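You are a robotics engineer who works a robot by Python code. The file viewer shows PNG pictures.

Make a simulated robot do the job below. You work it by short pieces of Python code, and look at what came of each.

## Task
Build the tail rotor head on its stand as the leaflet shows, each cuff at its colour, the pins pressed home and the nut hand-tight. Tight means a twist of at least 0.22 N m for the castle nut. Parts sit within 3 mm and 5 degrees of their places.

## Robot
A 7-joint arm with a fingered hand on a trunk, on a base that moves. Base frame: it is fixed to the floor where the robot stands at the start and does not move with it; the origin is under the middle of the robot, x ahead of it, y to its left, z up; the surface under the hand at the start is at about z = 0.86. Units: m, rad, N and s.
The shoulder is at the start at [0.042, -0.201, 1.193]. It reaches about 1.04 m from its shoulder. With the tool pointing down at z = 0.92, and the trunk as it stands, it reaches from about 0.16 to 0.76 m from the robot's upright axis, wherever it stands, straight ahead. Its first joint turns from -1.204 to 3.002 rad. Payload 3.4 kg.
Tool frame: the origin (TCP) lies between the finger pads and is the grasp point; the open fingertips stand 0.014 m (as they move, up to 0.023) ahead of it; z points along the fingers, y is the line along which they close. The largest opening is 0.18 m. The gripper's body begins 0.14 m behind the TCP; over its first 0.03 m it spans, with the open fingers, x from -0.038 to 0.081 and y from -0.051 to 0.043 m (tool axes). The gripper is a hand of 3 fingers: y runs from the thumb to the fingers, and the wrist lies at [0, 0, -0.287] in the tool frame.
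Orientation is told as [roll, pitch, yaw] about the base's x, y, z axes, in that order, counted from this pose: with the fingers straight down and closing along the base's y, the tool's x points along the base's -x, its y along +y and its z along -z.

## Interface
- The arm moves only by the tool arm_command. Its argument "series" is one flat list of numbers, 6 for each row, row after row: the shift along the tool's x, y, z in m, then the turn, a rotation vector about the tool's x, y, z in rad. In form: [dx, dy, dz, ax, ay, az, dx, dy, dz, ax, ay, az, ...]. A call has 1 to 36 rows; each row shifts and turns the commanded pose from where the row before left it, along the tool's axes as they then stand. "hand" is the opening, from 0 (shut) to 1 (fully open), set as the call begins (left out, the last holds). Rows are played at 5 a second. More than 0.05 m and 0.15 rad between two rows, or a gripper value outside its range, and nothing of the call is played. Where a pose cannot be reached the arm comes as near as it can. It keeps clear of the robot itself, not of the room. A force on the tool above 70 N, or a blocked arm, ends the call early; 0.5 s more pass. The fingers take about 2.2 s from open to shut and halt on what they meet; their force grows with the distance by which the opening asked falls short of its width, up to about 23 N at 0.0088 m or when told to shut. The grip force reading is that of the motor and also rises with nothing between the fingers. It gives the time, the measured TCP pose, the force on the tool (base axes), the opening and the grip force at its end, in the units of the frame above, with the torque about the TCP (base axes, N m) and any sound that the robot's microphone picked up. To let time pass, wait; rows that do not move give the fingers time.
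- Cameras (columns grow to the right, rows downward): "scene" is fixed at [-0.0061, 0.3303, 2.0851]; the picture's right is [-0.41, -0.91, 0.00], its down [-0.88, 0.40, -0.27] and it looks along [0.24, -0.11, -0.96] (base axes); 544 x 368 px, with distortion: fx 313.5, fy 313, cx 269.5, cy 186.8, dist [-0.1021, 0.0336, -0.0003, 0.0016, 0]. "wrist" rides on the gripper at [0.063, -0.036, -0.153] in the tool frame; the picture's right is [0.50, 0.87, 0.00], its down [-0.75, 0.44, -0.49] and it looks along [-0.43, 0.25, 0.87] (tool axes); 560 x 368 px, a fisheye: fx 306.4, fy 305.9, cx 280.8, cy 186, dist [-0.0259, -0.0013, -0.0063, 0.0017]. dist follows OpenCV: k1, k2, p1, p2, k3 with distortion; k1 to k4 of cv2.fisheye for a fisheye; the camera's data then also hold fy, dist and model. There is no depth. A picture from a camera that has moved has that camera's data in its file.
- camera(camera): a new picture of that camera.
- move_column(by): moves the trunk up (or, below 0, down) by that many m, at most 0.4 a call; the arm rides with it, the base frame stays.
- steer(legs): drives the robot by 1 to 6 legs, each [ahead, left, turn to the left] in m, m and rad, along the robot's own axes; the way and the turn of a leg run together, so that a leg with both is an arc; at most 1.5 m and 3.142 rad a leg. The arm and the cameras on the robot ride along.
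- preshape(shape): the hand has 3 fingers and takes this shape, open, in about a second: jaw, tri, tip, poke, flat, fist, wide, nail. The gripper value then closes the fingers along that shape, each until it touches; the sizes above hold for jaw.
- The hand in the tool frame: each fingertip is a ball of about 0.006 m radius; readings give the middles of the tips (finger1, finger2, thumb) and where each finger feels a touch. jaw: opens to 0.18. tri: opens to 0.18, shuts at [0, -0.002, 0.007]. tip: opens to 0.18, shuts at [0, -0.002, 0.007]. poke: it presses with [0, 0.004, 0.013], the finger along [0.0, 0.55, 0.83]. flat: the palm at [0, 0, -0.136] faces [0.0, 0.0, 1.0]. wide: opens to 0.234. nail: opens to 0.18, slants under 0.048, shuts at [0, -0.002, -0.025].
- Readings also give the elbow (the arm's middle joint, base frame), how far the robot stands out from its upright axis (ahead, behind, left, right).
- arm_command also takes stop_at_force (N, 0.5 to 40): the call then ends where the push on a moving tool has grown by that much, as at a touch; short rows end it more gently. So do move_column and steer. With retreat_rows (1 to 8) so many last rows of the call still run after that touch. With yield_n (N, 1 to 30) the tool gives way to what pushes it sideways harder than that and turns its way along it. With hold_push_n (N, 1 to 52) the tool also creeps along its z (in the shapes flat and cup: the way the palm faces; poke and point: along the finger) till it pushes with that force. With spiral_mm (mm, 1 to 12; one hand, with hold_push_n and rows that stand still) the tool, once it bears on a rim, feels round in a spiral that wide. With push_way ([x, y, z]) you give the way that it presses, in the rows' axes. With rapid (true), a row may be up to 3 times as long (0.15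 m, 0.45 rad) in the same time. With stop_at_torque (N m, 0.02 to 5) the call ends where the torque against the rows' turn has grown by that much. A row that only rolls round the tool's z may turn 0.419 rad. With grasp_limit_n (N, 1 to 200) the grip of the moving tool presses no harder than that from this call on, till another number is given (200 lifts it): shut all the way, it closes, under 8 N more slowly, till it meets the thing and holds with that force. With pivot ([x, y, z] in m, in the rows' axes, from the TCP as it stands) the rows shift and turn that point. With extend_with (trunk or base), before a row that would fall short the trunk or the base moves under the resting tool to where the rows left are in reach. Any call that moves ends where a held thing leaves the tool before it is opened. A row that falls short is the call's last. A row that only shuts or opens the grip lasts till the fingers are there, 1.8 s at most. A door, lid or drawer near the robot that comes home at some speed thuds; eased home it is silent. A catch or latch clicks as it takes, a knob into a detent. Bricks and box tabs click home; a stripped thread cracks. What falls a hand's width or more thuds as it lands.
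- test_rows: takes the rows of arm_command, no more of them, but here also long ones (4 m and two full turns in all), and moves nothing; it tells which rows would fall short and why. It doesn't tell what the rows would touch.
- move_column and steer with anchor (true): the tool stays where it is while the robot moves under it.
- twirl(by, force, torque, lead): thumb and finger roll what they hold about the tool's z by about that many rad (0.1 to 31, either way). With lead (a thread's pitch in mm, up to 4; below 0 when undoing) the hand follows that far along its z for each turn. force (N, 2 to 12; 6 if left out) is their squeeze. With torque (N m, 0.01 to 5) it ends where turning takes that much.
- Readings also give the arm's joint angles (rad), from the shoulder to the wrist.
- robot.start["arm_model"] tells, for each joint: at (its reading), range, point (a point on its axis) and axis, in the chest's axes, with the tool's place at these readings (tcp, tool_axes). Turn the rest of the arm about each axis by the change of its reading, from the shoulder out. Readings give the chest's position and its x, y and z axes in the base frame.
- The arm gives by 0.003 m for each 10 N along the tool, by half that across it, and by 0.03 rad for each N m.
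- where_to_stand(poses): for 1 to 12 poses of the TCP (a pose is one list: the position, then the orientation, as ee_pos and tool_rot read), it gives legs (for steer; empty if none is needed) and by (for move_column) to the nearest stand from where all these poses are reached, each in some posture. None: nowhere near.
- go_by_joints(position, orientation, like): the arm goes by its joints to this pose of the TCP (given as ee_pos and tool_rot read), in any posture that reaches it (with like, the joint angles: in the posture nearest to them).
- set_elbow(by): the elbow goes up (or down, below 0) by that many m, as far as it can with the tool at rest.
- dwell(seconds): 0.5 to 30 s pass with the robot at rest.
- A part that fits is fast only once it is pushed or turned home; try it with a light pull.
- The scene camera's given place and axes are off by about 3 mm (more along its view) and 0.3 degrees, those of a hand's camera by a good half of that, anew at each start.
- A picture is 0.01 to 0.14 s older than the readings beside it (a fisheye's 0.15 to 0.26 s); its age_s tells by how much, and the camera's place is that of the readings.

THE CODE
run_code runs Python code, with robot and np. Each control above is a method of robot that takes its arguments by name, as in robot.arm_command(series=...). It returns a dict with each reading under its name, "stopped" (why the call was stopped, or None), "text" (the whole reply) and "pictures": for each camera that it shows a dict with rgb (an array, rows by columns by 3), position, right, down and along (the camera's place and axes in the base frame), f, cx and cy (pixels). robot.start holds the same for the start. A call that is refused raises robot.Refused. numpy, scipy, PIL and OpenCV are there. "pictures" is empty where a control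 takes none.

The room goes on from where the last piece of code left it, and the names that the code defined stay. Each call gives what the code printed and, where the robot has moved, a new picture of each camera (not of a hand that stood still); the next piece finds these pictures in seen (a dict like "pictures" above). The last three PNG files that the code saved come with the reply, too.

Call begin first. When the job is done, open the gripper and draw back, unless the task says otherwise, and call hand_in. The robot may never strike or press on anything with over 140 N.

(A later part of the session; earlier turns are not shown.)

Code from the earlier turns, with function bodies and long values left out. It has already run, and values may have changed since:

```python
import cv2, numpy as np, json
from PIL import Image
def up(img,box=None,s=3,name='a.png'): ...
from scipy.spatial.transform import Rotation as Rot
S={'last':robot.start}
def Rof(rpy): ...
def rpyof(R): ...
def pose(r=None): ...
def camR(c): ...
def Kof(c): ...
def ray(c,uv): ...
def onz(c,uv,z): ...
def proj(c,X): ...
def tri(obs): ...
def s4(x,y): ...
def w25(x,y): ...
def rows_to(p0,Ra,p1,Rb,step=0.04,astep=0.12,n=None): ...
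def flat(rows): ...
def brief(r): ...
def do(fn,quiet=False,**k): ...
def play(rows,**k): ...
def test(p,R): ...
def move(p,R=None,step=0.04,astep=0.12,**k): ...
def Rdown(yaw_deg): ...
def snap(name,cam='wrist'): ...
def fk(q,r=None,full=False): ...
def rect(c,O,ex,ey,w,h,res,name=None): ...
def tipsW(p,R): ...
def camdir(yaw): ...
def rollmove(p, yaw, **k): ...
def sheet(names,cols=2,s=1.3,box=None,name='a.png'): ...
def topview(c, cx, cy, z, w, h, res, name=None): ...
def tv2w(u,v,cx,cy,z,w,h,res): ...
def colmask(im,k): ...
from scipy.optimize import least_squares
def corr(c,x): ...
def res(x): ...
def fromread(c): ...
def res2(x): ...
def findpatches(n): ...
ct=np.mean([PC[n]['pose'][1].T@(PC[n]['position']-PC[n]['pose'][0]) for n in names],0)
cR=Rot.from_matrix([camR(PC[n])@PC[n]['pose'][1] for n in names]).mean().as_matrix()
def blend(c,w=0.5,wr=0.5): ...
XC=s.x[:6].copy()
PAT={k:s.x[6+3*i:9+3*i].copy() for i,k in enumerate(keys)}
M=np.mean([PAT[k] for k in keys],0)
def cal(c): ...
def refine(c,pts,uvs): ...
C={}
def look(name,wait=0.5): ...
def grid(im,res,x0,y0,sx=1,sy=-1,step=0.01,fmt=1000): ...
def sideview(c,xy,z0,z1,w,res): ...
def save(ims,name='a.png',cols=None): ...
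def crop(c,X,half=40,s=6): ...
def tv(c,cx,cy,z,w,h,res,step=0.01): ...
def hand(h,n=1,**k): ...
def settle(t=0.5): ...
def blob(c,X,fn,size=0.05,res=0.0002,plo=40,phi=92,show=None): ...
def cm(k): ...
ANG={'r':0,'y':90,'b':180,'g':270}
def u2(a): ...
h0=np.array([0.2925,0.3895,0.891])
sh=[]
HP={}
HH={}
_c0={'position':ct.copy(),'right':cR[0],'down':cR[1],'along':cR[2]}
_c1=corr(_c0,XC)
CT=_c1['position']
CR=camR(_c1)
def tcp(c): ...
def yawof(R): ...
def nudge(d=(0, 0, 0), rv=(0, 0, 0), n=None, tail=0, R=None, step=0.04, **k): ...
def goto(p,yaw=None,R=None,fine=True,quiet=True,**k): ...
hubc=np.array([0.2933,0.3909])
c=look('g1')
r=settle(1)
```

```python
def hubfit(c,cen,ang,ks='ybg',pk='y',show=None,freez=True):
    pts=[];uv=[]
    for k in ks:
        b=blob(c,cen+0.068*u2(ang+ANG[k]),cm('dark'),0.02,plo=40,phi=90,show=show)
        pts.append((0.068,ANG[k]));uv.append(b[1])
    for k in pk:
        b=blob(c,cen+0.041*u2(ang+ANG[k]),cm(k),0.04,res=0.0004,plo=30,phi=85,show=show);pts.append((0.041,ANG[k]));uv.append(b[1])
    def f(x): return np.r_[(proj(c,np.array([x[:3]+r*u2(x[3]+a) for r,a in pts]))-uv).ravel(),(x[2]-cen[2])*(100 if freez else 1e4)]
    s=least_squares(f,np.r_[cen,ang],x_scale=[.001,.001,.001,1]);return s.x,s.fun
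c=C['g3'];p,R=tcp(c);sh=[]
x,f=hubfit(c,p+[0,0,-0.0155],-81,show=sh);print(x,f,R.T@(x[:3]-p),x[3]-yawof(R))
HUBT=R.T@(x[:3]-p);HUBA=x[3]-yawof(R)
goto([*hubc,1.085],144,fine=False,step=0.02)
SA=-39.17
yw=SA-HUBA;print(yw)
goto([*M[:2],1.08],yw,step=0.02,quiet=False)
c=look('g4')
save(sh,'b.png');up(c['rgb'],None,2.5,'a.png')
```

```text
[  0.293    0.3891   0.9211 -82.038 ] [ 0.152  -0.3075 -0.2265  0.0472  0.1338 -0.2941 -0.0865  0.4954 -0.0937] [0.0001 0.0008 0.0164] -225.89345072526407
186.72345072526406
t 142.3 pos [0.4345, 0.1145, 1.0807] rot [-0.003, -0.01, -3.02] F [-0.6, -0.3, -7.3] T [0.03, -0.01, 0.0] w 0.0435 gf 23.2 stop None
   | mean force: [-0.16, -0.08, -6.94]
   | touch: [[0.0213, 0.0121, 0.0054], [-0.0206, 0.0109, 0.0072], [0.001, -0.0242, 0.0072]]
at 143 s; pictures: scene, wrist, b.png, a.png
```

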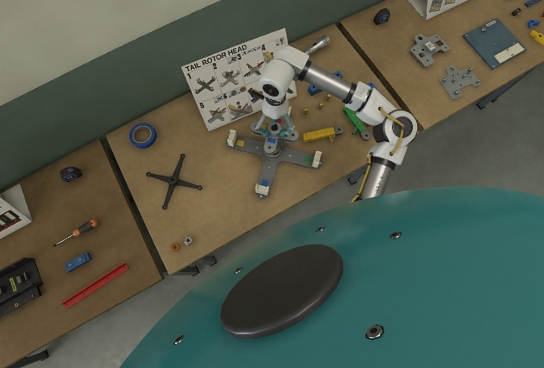

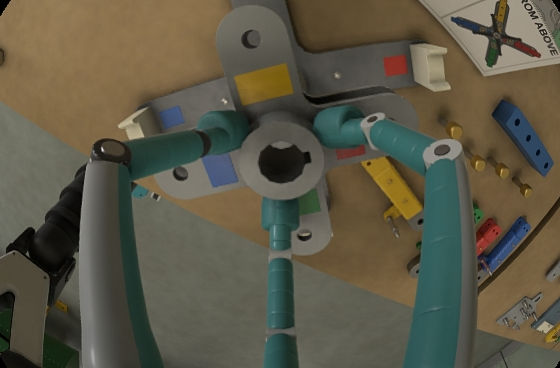

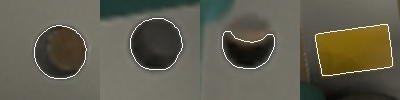

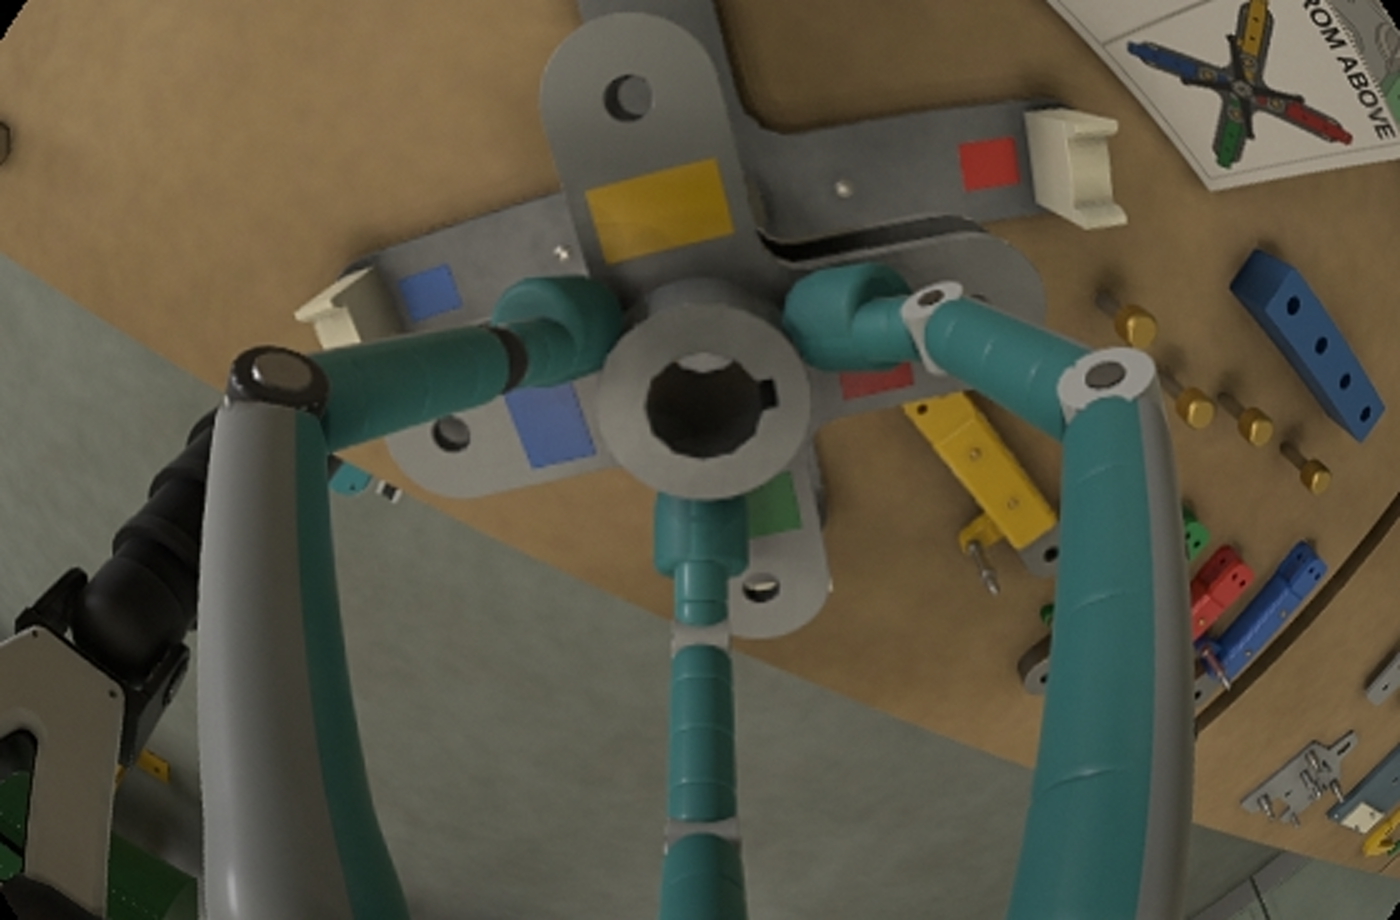

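```python
def circ(cen,r,n=60): return np.array([np.array(cen)+r*u2(a) for a in np.linspace(0,360,n)])
def overlay(c,curves,box=None,s=4,col=(255,255,0)):
    im=c['rgb'];x0=y0=0
    if box: im=im[box[1]:box[3],box[0]:box[2]];x0,y0=box[:2]
    im=cv2.resize(np.ascontiguousarray(im),None,fx=s,fy=s,interpolation=cv2.INTER_CUBIC)
    for cv in curves:
        uv=(proj(c,np.array(cv).reshape(-1,3))-[x0,y0]+0.5)*s-0.5
        for q in uv:
            if np.all(np.abs(q)<1e4): cv2.circle(im,(int(round(q[0])),int(round(q[1]))),1,col,-1)
    return im
def standoff(c,ks,show=None):
    # offset (world estimate in this picture minus model) of the stand
    A=[];Bq=[]
    for k in ks:
        b=blob(c,PAT[k],cm(k),0.05,res=0.00025,show=show);A.append(PAT[k]);Bq.append(b[0]);print('   ',k,(b[0]-PAT[k])[:2]*1e3,round(b[2]))
    A=np.array(A);Bq=np.array(Bq);a=A-A.mean(0);b=Bq-Bq.mean(0)
    th=np.arctan2((a[:,0]*b[:,1]-a[:,1]*b[:,0]).sum(),(a[:,:2]*b[:,:2]).sum()) if len(ks)>1 else 0
    Rz=Rot.from_euler('z',th).as_matrix()
    return Bq.mean(0)+Rz@(M-A.mean(0)),SA+np.degrees(th)
c=C['g4'];p,R=tcp(c);sh=[]
x,f=hubfit(c,p+R@HUBT,SA,ks='yb',show=sh);print(x,f,R.T@(x[:3]-p),x[3]-yawof(R))
print(standoff(c,'rb',sh))
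cur=[circ(x[:3]+0.068*u2(x[3]+a),0.0052,20) for a in (0,90,180,270)]+[circ(x[:3]+[0,0,0.019],0.024),circ(x[:3]+[0,0,0.019],0.013),circ([*M[:2],1.004],0.005,20)]
Image.fromarray(overlay(c,cur,(130,0,450,280),4)).save('a.png')
```

```text
[  0.434    0.1151   1.0601 -40.2885] [ 0.8865 -0.1606  0.2073  0.3333 -1.0799 -0.1267 -0.4591] [-0.0007 -0.0014  0.021 ] 132.74036068929354
    r [0.579  0.3955] 711
    b [-0.0304  1.175 ] 706
(array([0.4341, 0.1148, 0.8676]), np.float64(-39.21315466272034))
at 143 s; pictures: a.png
```

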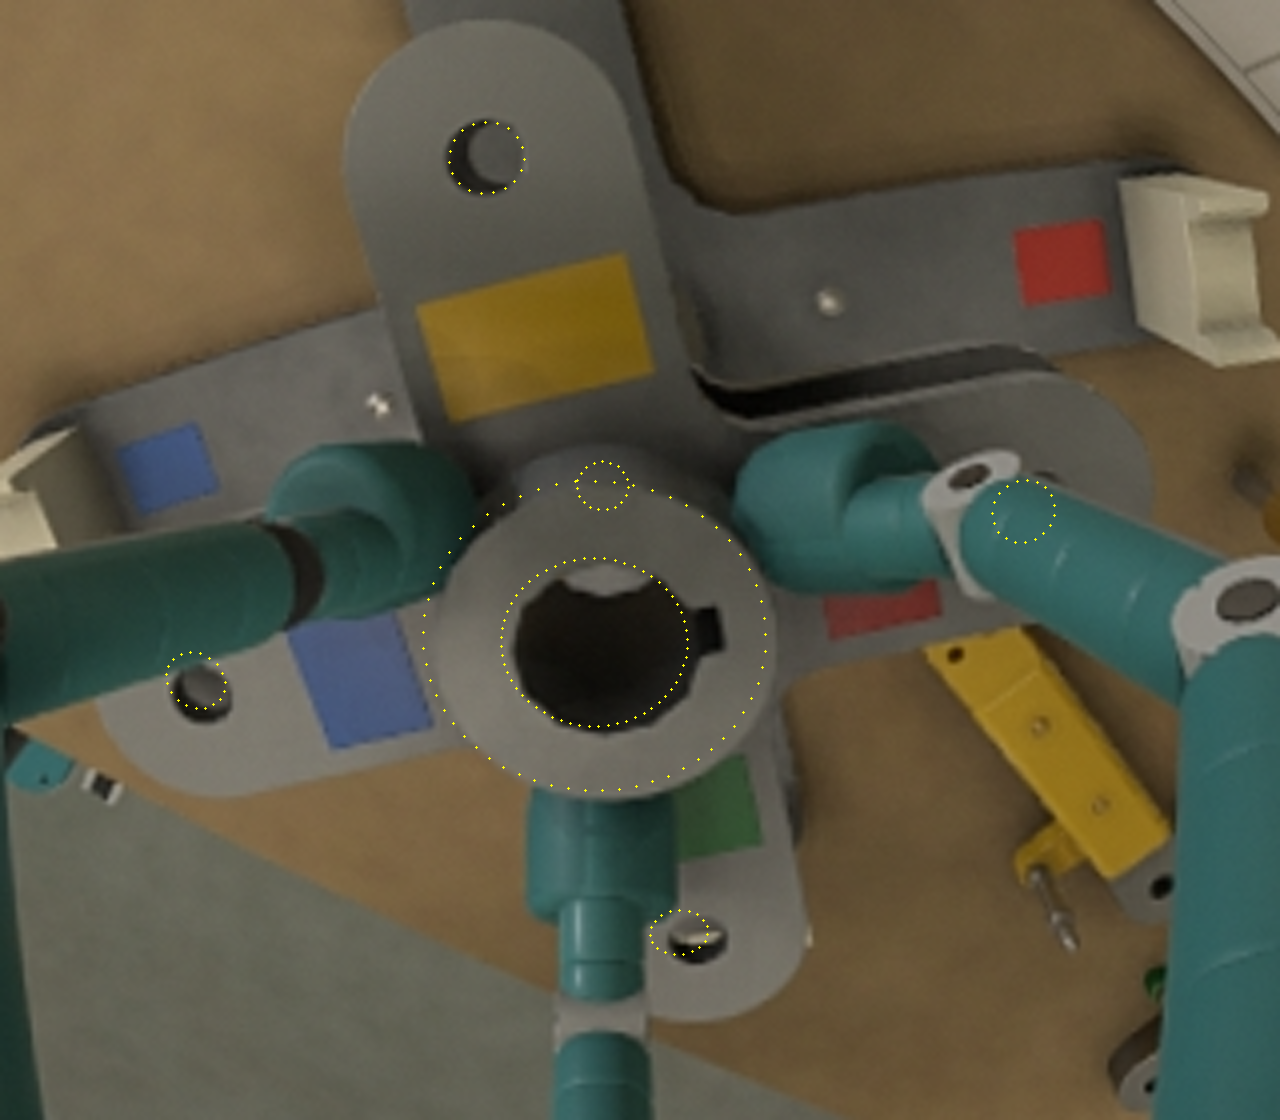

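```python
def px(u,v,box,s): return np.array([(u+.5)/s-.5+box[0],(v+.5)/s-.5+box[1]])
def fit6(c,model,uv,p0,Rm0,tiltw=0):
    model=np.array(model,float);uv=np.array(uv)
    def f(x): return np.r_[(proj(c,p0+x[:3]+model@(Rot.from_rotvec(x[3:]).as_matrix()@Rm0).T)-uv).ravel(),x[3:5]*tiltw]
    s=least_squares(f,np.zeros(6),x_scale=0.001)
    return p0+s.x[:3],Rot.from_rotvec(s.x[3:]).as_matrix()@Rm0,s.fun
Rz=lambda a:Rot.from_euler('z',a,degrees=True).as_matrix()
bx=(130,0)
mod=[[0,0.068,0],[-0.068,0,0],[0,-0.068,0],[0,0,0.019],[0,0.041,0]]
b=blob(c,x[:3]+0.041*u2(SA+90),cm('y'),0.04,res=0.0004,plo=30,phi=85)
uv=[px(484,156,bx,4),px(202,693,bx,4),px(697,940,bx,4),px(605,648,bx,4),b[1]]
for tw in (0,1000):
    hp,hR,f=fit6(c,mod,uv,p+R@HUBT,Rz(SA),tw);print(hp,Rot.from_matrix(hR).as_euler('xyz',degrees=True),f.round(2),R.T@(hp-p))
print(p,np.degrees(rpyof(R)))
```

```text
[0.4355 0.1142 1.063 ] [ -0.4892   0.0125 -38.9563] [ 0.18  0.01 -0.01  0.02  0.07 -0.03 -0.03  0.03 -0.2  -0.04 -0.    0.  ] [ 0.0006 -0.0003  0.0182]
[0.4355 0.1142 1.0633] [ -0.0019  -0.0003 -38.9875] [ 0.15 -0.1  -0.12  0.03  0.04 -0.38  0.08  0.35 -0.18  0.   -0.03  0.02] [ 0.0007 -0.0003  0.0179]
[0.435  0.1138 1.0811] [  -0.1863   -0.5071 -173.0289]
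at 143 s; pictures: none, as the robot has not moved
```

```python
HUBT=R.T@(hp-p);HUBR=R.T@hR
nudge([-0.0014,0.0006,0],np.radians([0.25,0.2,-0.25]),quiet=True);settle()
r=nudge([0,0,-0.066],n=11,stop_at_force=4)
c=look('g5');p,R=tcp(c)
print(p+R@HUBT,Rot.from_matrix(R@HUBR).as_euler('xyz',degrees=True),standoff(c,'rb'))
x=p+R@HUBT;hR=R@HUBR
cur=[circ(x+hR@(0.068*u2(a)),0.0052,20) for a in (0,90,180,270)]+[circ(x+[0,0,0.019],0.024),circ([*M[:2],1.004],0.005,20)]
Image.fromarray(overlay(c,cur,(130,0,450,280),4)).save('a.png')
```

```text
t 147.2 pos [0.436, 0.1149, 1.0134] rot [-0.004, -0.009, -3.028] F [0.3, 0.1, -6.4] T [0.02, 0.02, 0.0] w 0.0437 gf 22.9 stop None
   | touch: [[0.0211, 0.0123, 0.0057], [-0.0193, 0.0109, 0.007], [0.0011, -0.0243, 0.0076]]
   | joints allow a turn about the tool's z of: [4.014, -1.92]
    r [0.7055 0.3851] 710
    b [5.6735 6.074 ] 267
[0.4361 0.1149 0.9955] [  0.0447   0.0503 -39.5028] (array([0.437 , 0.1172, 0.8676]), np.float64(-40.662355327614414))
at 148 s; pictures: scene, wrist, a.png
```

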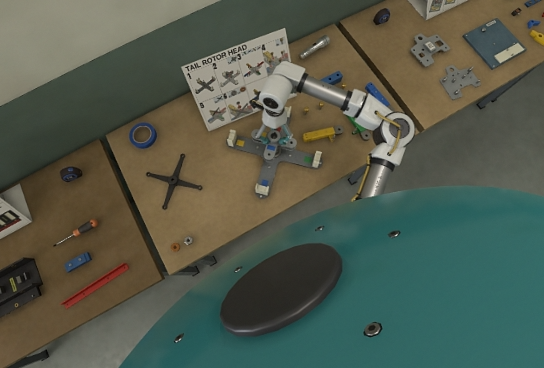

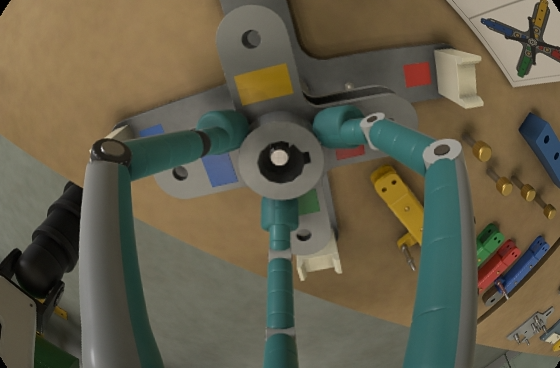

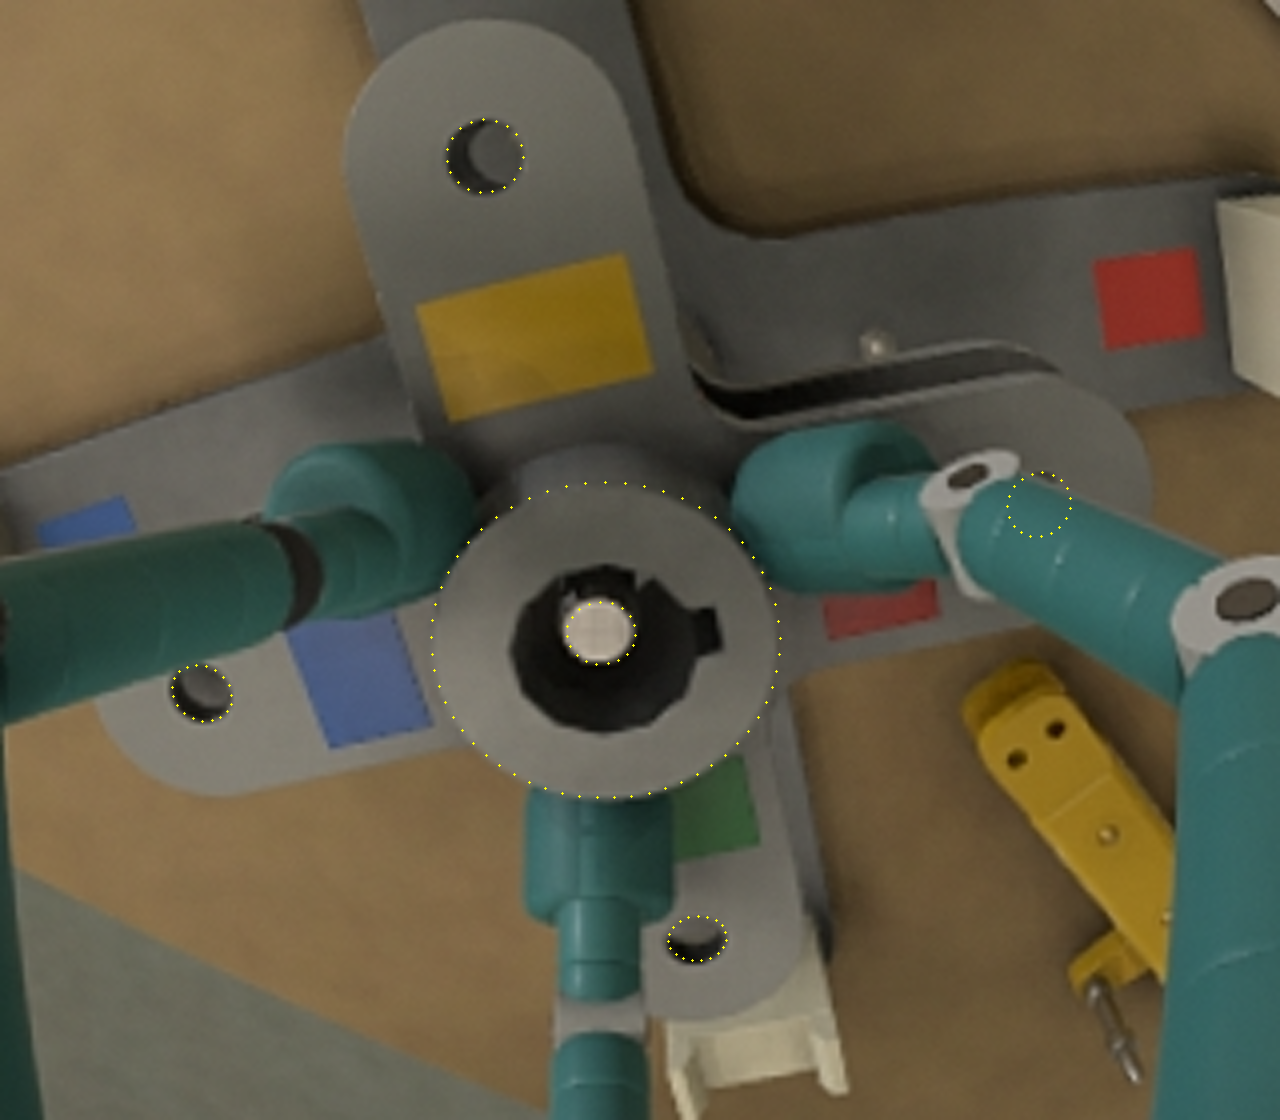

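```python
nudge([-0.0021,-0.0008,0],np.radians([0,0,0.3]),quiet=True)
c=look('g5');p,R=tcp(c)
print(p+R@HUBT,Rot.from_matrix(R@HUBR).as_euler('xyz',degrees=True))
r=nudge([0,0,-0.03],n=15,stop_at_force=5,R=R)
c=look('g6');p,R=tcp(c);brief(S['last'])
print(p+R@HUBT,Rot.from_matrix(R@HUBR).as_euler('xyz',degrees=True))
```

```text
[0.4339 0.1139 0.9952] [  0.0202   0.1121 -38.9984]
t 152.8 pos [0.4327, 0.1134, 0.9851] rot [-0.008, -0.009, -3.02] F [2.3, 2.0, -6.8] T [0.02, -0.07, -0.02] w 0.0439 gf 23.1 stop None
   | touch: [[0.022, 0.0112, 0.006], [-0.0205, 0.0115, 0.0056], [0.0004, -0.0243, 0.0075]]
   | joints allow a turn about the tool's z of: [4.014, -1.92]
t 153.3 pos [0.4327, 0.1133, 0.985] rot [-0.008, -0.009, -3.02] F [2.1, 1.4, -6.2] T [0.1, -0.03, 0.01] w 0.0439 gf 23.4 stop None
   | mean force: [2.13, 1.48, -5.76]
   | touch: [[0.0223, 0.0114, 0.0061], [-0.0208, 0.0114, 0.0063], [0.0009, -0.0248, 0.007]]
[0.4332 0.1137 0.9664] [  0.1925   0.213  -38.9734]
at 153 s; pictures: scene, wrist
```

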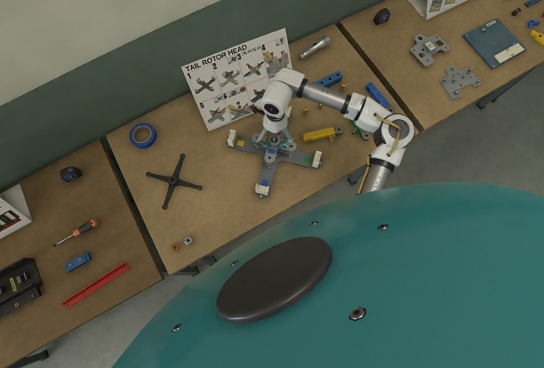

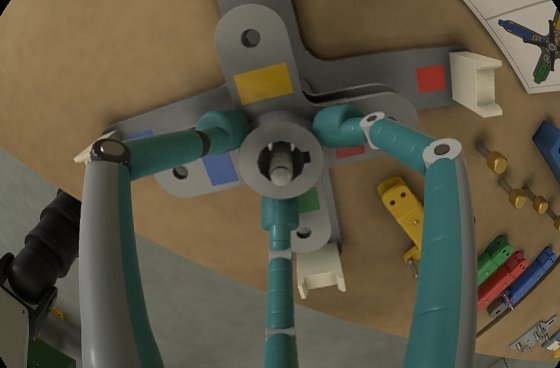

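```python
r=nudge([0.0009,0.0006,-0.034],n=17,stop_at_force=9,R=R)
c=look('g7');p,R=tcp(c);brief(S['last'])
print(p+R@HUBT,Rot.from_matrix(R@HUBR).as_euler('xyz',degrees=True))
```

```text
t 157.2 pos [0.4329, 0.1144, 0.9584] rot [-0.003, -0.012, -3.02] F [-0.9, 0.3, -3.1] T [-0.05, 0.02, -0.04] w 0.0441 gf 22.4 stop stopped in row 17: the force on the tool changed by as much as was asked; the commanded pose now lies on the row's line, as far along as the tool got
   | touch: [[0.0218, 0.0113, 0.0062], [-0.0202, 0.0112, 0.0056], [0.0013, -0.0237, 0.0072]]
   | joints allow a turn about the tool's z of: [4.014, -1.92]
   | stopped in row 17: the force on the tool changed by as much as was asked; the commanded pose now lies on the row's line, as far along as the tool got
t 157.8 pos [0.4328, 0.1142, 0.9585] rot [-0.003, -0.012, -3.02] F [-0.4, 0.0, -4.9] T [-0.06, 0.03, -0.01] w 0.0441 gf 23.1 stop None
   | mean force: [-0.01, -0.15, -3.66]
   | touch: [[0.0221, 0.0114, 0.0058], [-0.0199, 0.0111, 0.0059], [0.0014, -0.023, 0.0074]]
[0.4334 0.1147 0.9404] [ -0.0748   0.1323 -38.9846]
at 158 s; pictures: scene, wrist
```

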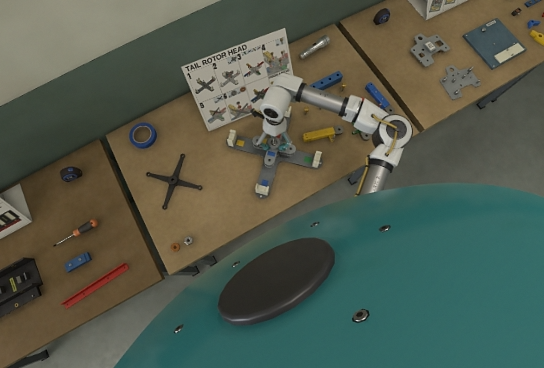

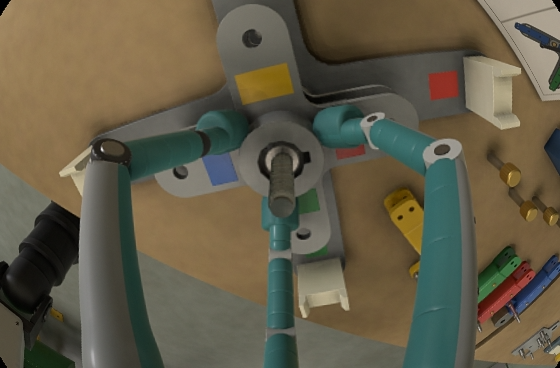

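```python
r=nudge([0,0,-0.003],n=3,tail=3,R=R)
c=look('g8');p,R=tcp(c);print(p+R@HUBT)
r=nudge([0,0,0.002],n=2,tail=2,R=R)
r=hand(0.4,2)
r=nudge([0,0,0.09],n=6,R=R)
hand(1,quiet=True)
c=look('g9')
```

```text
t 159.7 pos [0.4328, 0.114, 0.958] rot [-0.005, -0.01, -3.02] F [0.7, 1.3, 2.4] T [0.0, -0.02, -0.02] w 0.0444 gf 22.4 stop None
   | mean force: [0.06, 1.49, 1.93]
   | touch: [[0.0223, 0.0104, 0.0064], [-0.02, 0.0105, 0.0061], [0.0009, -0.0235, 0.0068]]
   | joints allow a turn about the tool's z of: [4.014, -1.92]
[0.4334 0.1144 0.9399]
t 161.7 pos [0.4326, 0.1132, 0.9582] rot [-0.005, -0.012, -3.02] F [-0.4, 2.0, -0.4] T [-0.03, 0.03, 0.0] w 0.0442 gf 22.8 stop None
   | mean force: [-0.12, 2.02, -0.9]
   | touch: [[0.0221, 0.0111, 0.0061], [-0.0195, 0.0114, 0.0061], [0.0012, -0.0239, 0.0071]]
   | joints allow a turn about the tool's z of: [4.014, -1.92]
t 164.1 pos [0.4327, 0.1129, 0.9586] rot [-0.005, -0.01, -3.02] F [-0.6, -0.7, -1.0] T [-0.03, -0.01, 0.03] w 0.0722 gf 0.0 stop None
   | mean force: [-0.2, 0.54, -0.65]
   | joints allow a turn about the tool's z of: [4.014, -1.92]
t 165.9 pos [0.4314, 0.1147, 1.0469] rot [-0.005, -0.01, -3.02] F [0.1, 0.1, 0.2] T [0.02, -0.05, 0.02] w 0.0722 gf 0.1 stop None
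   | joints allow a turn about the tool's z of: [4.014, -1.92]
at 168 s; pictures: scene, wrist
```

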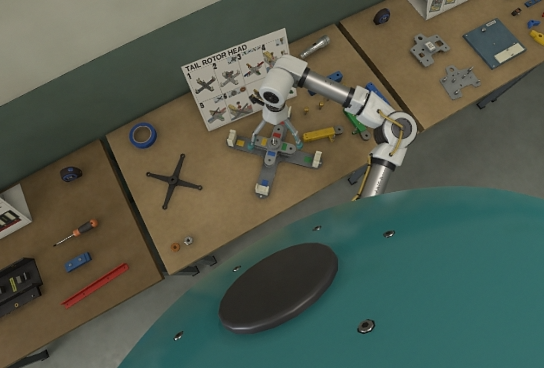

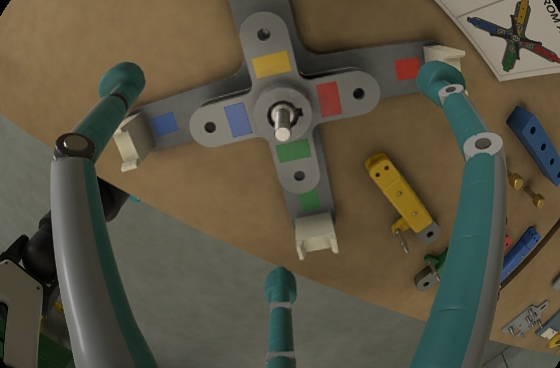

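```python
r=do('steer',legs=[[0,-0.25,0],[0.06,0,0]]);r=settle(2);print(r['robot x, y, heading'],r['ee_pos'])
vs=[('c1',[0.45,-0.13,1.0],180),('c2',[0.44,-0.32,1.0],150),('c3',[0.44,-0.36,1.0],60),('c4',[0.42,-0.30,0.99],15),('c5',[0.43,-0.14,1.0],60)]
for n,p,yaw in vs:
    goto(p,yaw,fine=False);look(n,0);print(S['last']['joint angles'])
sheet([v[0] for v in vs],2,1.3)
```

```text
t 171.3 pos [0.4916, -0.1489, 1.0428] rot [-0.015, -0.01, -3.029] F [0.8, -0.2, 0.2] T [0.05, 0.01, -0.04] w 0.179 gf 0.0 stop None
[-0.0395, 0.0839, 0.0] [0.4905, -0.1338, 1.0471]
[2.002, 0.976, -1.775, 1.827, -1.358, 1.609, -0.737]
[2.011, 1.304, -1.758, 1.709, -1.457, 1.723, -0.644]
[1.939, 1.354, -1.686, 1.641, -1.499, 1.738, 0.815]
[1.894, 1.326, -1.655, 1.798, -1.482, 1.723, 1.78]
[1.84, 1.018, -1.609, 1.874, -1.428, 1.669, 1.386]
at 186 s; pictures: scene, wrist, a.png
```

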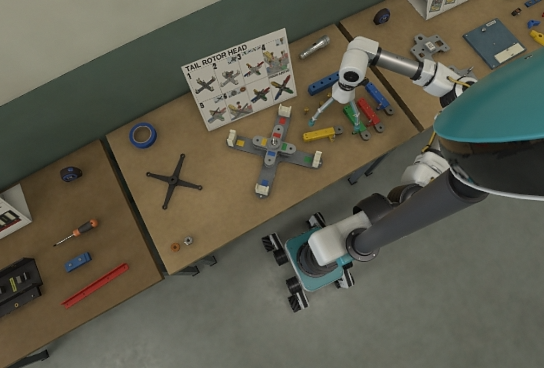

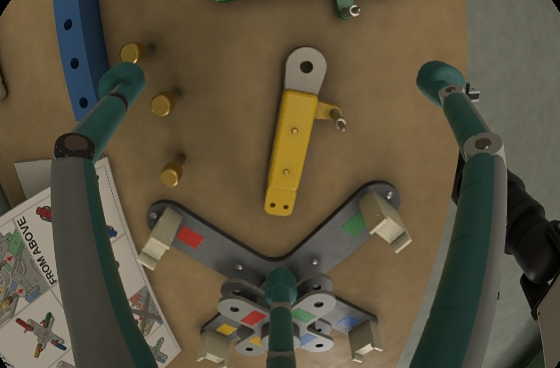

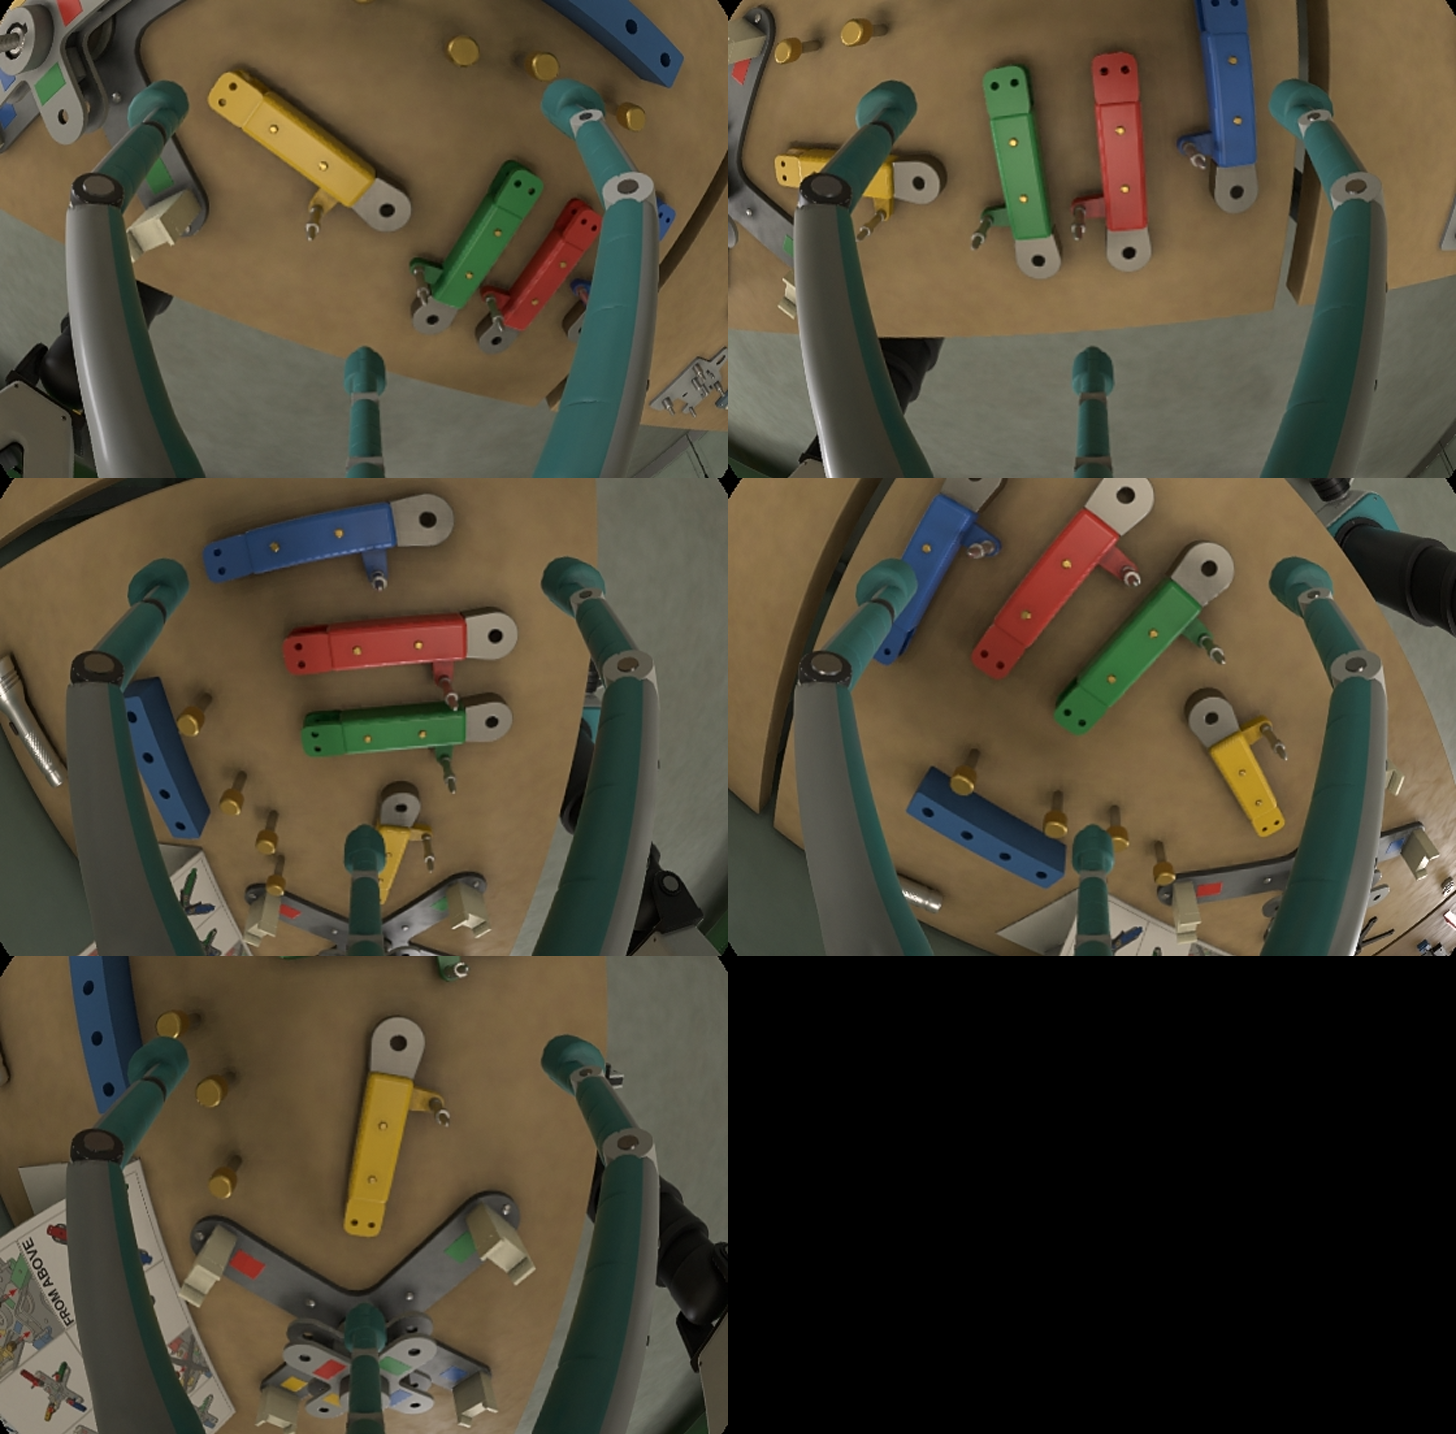

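```python
def s13(u,v,col,row): return np.array([(u-728*col+.5)/1.3-.5,(v-478*row+.5)/1.3-.5])
F={}
F['y_hole']=[('c1',s13(387,210,0,0)),('c2',s13(919,184,1,0)),('c3',s13(400,807,0,1)),('c4',s13(1211,718,1,1)),('c5',s13(398,1043,0,2))]
F['y_r1']=[('c1',s13(323,166,0,0)),('c4',s13(1242,773,1,1)),('c5',s13(383,1126,0,2))]
F['y_r2']=[('c1',s13(274,129,0,0)),('c4',s13(1258,803,1,1)),('c5',s13(372,1179,0,2))]
F['y_post']=[('c1',s13(312,236,0,0)),('c3',s13(432,868,0,1)),('c4',s13(1284,757,1,1)),('c5',s13(445,1122,0,2))]
F['g_hole']=[('c1',s13(432,320,0,0)),('c2',s13(1038,260,1,0)),('c3',s13(491,722,0,1)),('c4',s13(1209,568,1,1))]
F['g_r2']=[('c1',s13(497,233,0,0)),('c2',s13(1013,142,1,0)),('c3',s13(367,739,0,1)),('c4',s13(1112,679,1,1))]
F['r_hole']=[('c1',s13(497,341,0,0)),('c2',s13(1128,253,1,0)),('c3',s13(495,636,0,1)),('c4',s13(1125,495,1,1))]
F['r_r2']=[('c1',s13(555,265,0,0)),('c2',s13(1121,130,1,0)),('c3',s13(357,651,0,1)),('c4',s13(1026,616,1,1))]
F['b_hole']=[('c2',s13(1236,192,1,0)),('c3',s13(428,520,0,1))]
F['b_r2']=[('c2',s13(1233,60,1,0)),('c3',s13(275,547,0,1))]
F['p1']=[('c1',s13(462,50,0,0)),('c2',s13(785,51,1,0)),('c5',s13(221,1186,0,2))]
F['p2']=[('c1',s13(545,66,0,0)),('c2',s13(852,32,1,0)),('c5',s13(208,1092,0,2))]
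F['p3']=[('c4',s13(1054,826,1,1)),('c3',s13(230,805,0,1)),('c5',s13(169,1025,0,2))]
F['p4']=[('c1',s13(635,118,0,0)),('c3',s13(188,727,0,1)),('c4',s13(962,783,1,1))]
FX={}
for k,o in F.items():
    FX[k],e=tri([(C[n],uv) for n,uv in o]);print(k,FX[k],np.abs(e).max())
def alongview(c,O,ang,x0,x1,w,res,z):
    ex=u2(ang);ey=u2(ang+90)
    im=rect(c,np.r_[O[:2],z]+ex*x0+ey*w/2,ex,-ey,x1-x0,w,res);return grid(im,res,x0,w/2)
d=FX['y_r2']-FX['y_hole'];ay=np.degrees(np.arctan2(d[1],d[0]));print(ay)
save([alongview(C[n],FX['y_hole'],ay,-0.03,0.17,0.1,0.00028,z) for n in('c1','c5') for z in (0.877,0.884)],'a.png',2)
def planeview(c,O,ang,x0,x1,z0,z1,res,off=0):
    ex=u2(ang);im=rect(c,np.r_[O[:2],z1]+ex*x0+off*u2(ang+90),ex,[0,0,-1],x1-x0,z1-z0,res);return grid(im,res,x0,z1)
d=FX['g_r2']-FX['g_hole'];ag=np.degrees(np.arctan2(d[1],d[0]));print(ag)
save([planeview(C['c1'],FX['g_hole'],ag,-0.03,0.17,0.84,0.94,0.00028,o) for o in (0.015,0.035)]+[planeview(C['c3'],FX['g_hole'],ag,-0.03,0.17,0.84,0.94,0.00028,o) for o in (-0.015,0.035)],'b.png',2)
```

```text
y_hole [ 0.4087 -0.18    0.8762] 0.8
y_r1 [ 0.419  -0.1206  0.8853] 0.3
y_r2 [ 0.4266 -0.0779  0.8855] 0.4
y_post [ 0.3802 -0.1347  0.9152] 1.4
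g_hole [ 0.3369 -0.273   0.8768] 0.6
g_r2 [ 0.4399 -0.2624  0.8854] 0.9
r_hole [ 0.3449 -0.3475  0.8781] 0.5
r_r2 [ 0.4464 -0.3357  0.8827] 3.4
b_hole [ 0.3993 -0.4306  0.8771] 0.2
b_r2 [ 0.5016 -0.4134  0.887 ] 0.3
p1 [ 0.5245 -0.1323  0.9659] 20.0
p2 [ 0.5343 -0.1774  0.9493] 23.8
p3 [ 0.5606 -0.2054  0.9048] 1.2
p4 [ 0.5787 -0.2876  0.9074] 1.7
80.01959679296529
5.892726573380479
at 186 s; pictures: a.png, b.png
```

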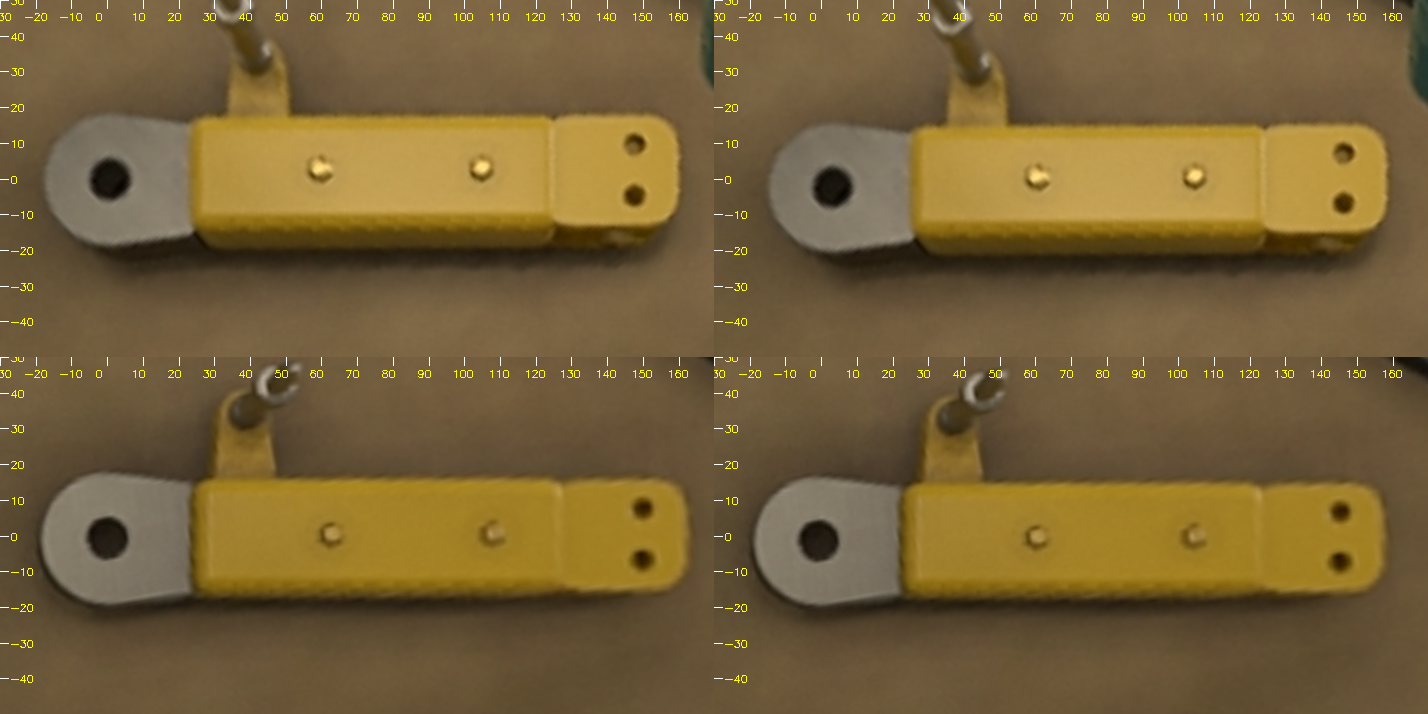

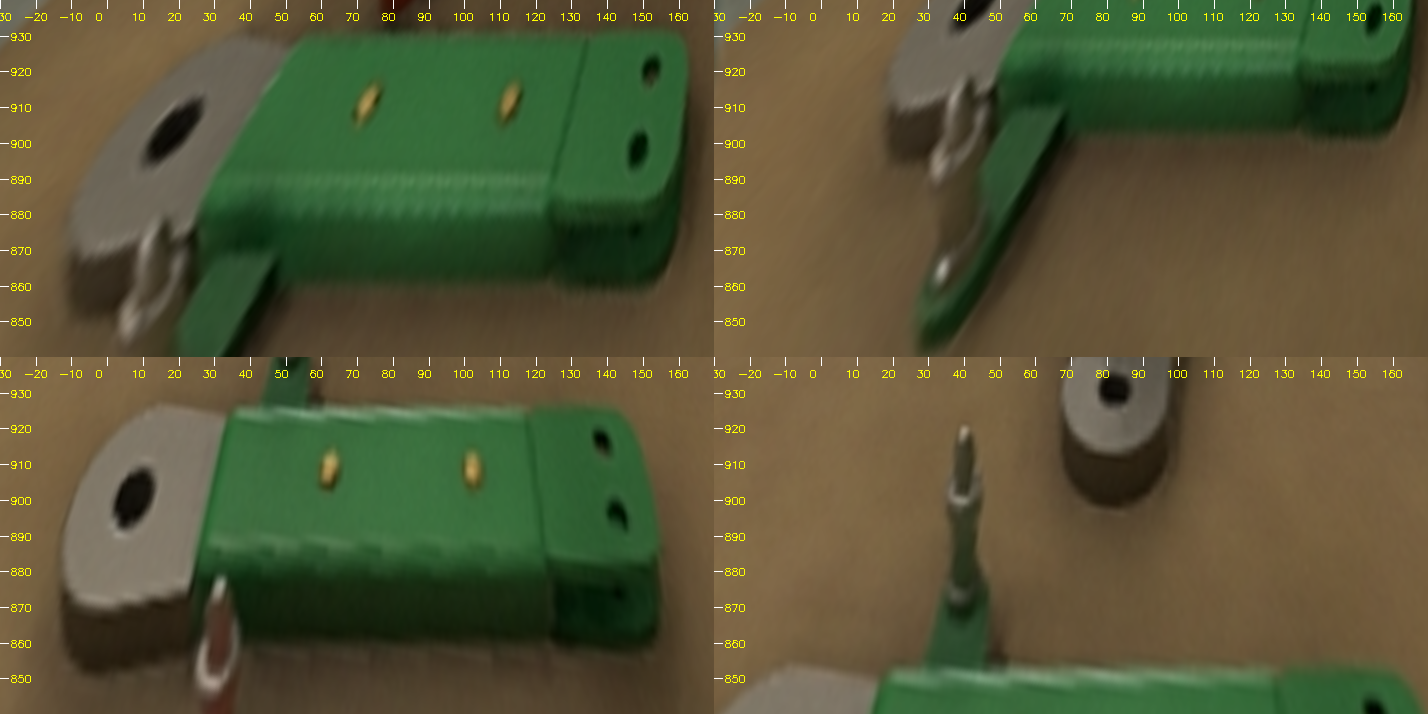

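```python
# low, oblique views of the green arm and saddle
ga=SA-90
def viewpose(target,frm_deg,elev_deg,dist):
    a=u2(frm_deg);e=np.radians(elev_deg);d=-(a*np.cos(e)+np.array([0,0,1])*np.sin(e))
    # tool down with camera looking toward -a, then tilted
    R=Rdown(frm_deg+180-30);ax=np.cross([0,0,1],a)
    R=Rot.from_rotvec(ax*np.radians(60.5-elev_deg)).as_matrix()@R
    cam=np.array(target)-d*dist
    return cam-R@CT,R
tg=M+0.13*u2(ga);tg[2]=0.92
p,R=viewpose(tg,ga+90,35,0.29);print(p,R@CR[2],tipsW(p,R));test(p,R)
```

```text
[ 0.4339 -0.0549  0.9791] [-0.6386  0.5147 -0.5721] [[ 0.4128 -0.1442  0.9518]
 [ 0.365   0.0027  1.0151]
 [ 0.5184 -0.0162  0.9519]]
every row is in reach
fingertips at the last pose, as now bent (base frame): [[0.411, -0.143, 0.953], [0.362, 0.005, 1.014], [0.516, -0.014, 0.952]]
at 186 s; pictures: scene, wrist
```

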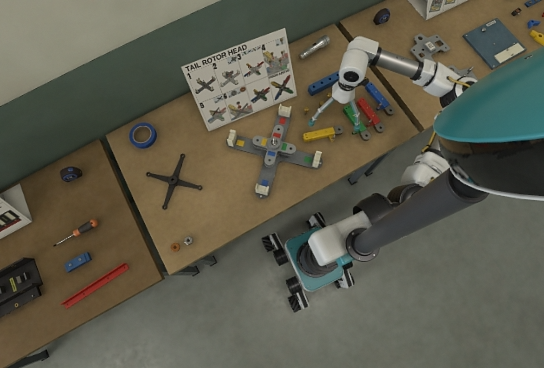

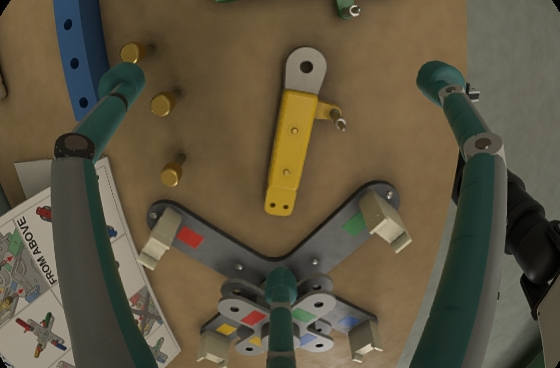

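```python
p,R=viewpose(tg,ga+90,38,0.32);print(tipsW(p,R))
goto(p,R=R,fine=False);c=look('o1',0);print(standoff(c,'g'))
tg2=M+0.14*u2(SA);tg2[2]=0.92
p,R=viewpose(tg2,SA-90,38,0.32);print(tipsW(p,R));test(p,R)
up(c['rgb'],None,2.5,'a.png')
save([planeview(c,M,ga,0.0,0.24,0.85,0.97,0.0002,o) for o in (0.019,0.0)],'b.png',1)
```

```text
[[ 0.4296 -0.1579  0.9779]
 [ 0.3794 -0.0091  1.0343]
 [ 0.5353 -0.03    0.978 ]]
    g [-1.0006  0.1871] 682
(array([0.4328, 0.1142, 0.8676]), np.float64(-39.17))
[[ 0.3712 -0.0524  0.9779]
 [ 0.5201 -0.0022  1.0343]
 [ 0.4992 -0.158   0.978 ]]
every row is in reach
fingertips at the last pose, as now bent (base frame): [[0.37, -0.052, 0.978], [0.519, -0.001, 1.034], [0.499, -0.157, 0.978]]
at 189 s; pictures: scene, wrist, a.png, b.png
```

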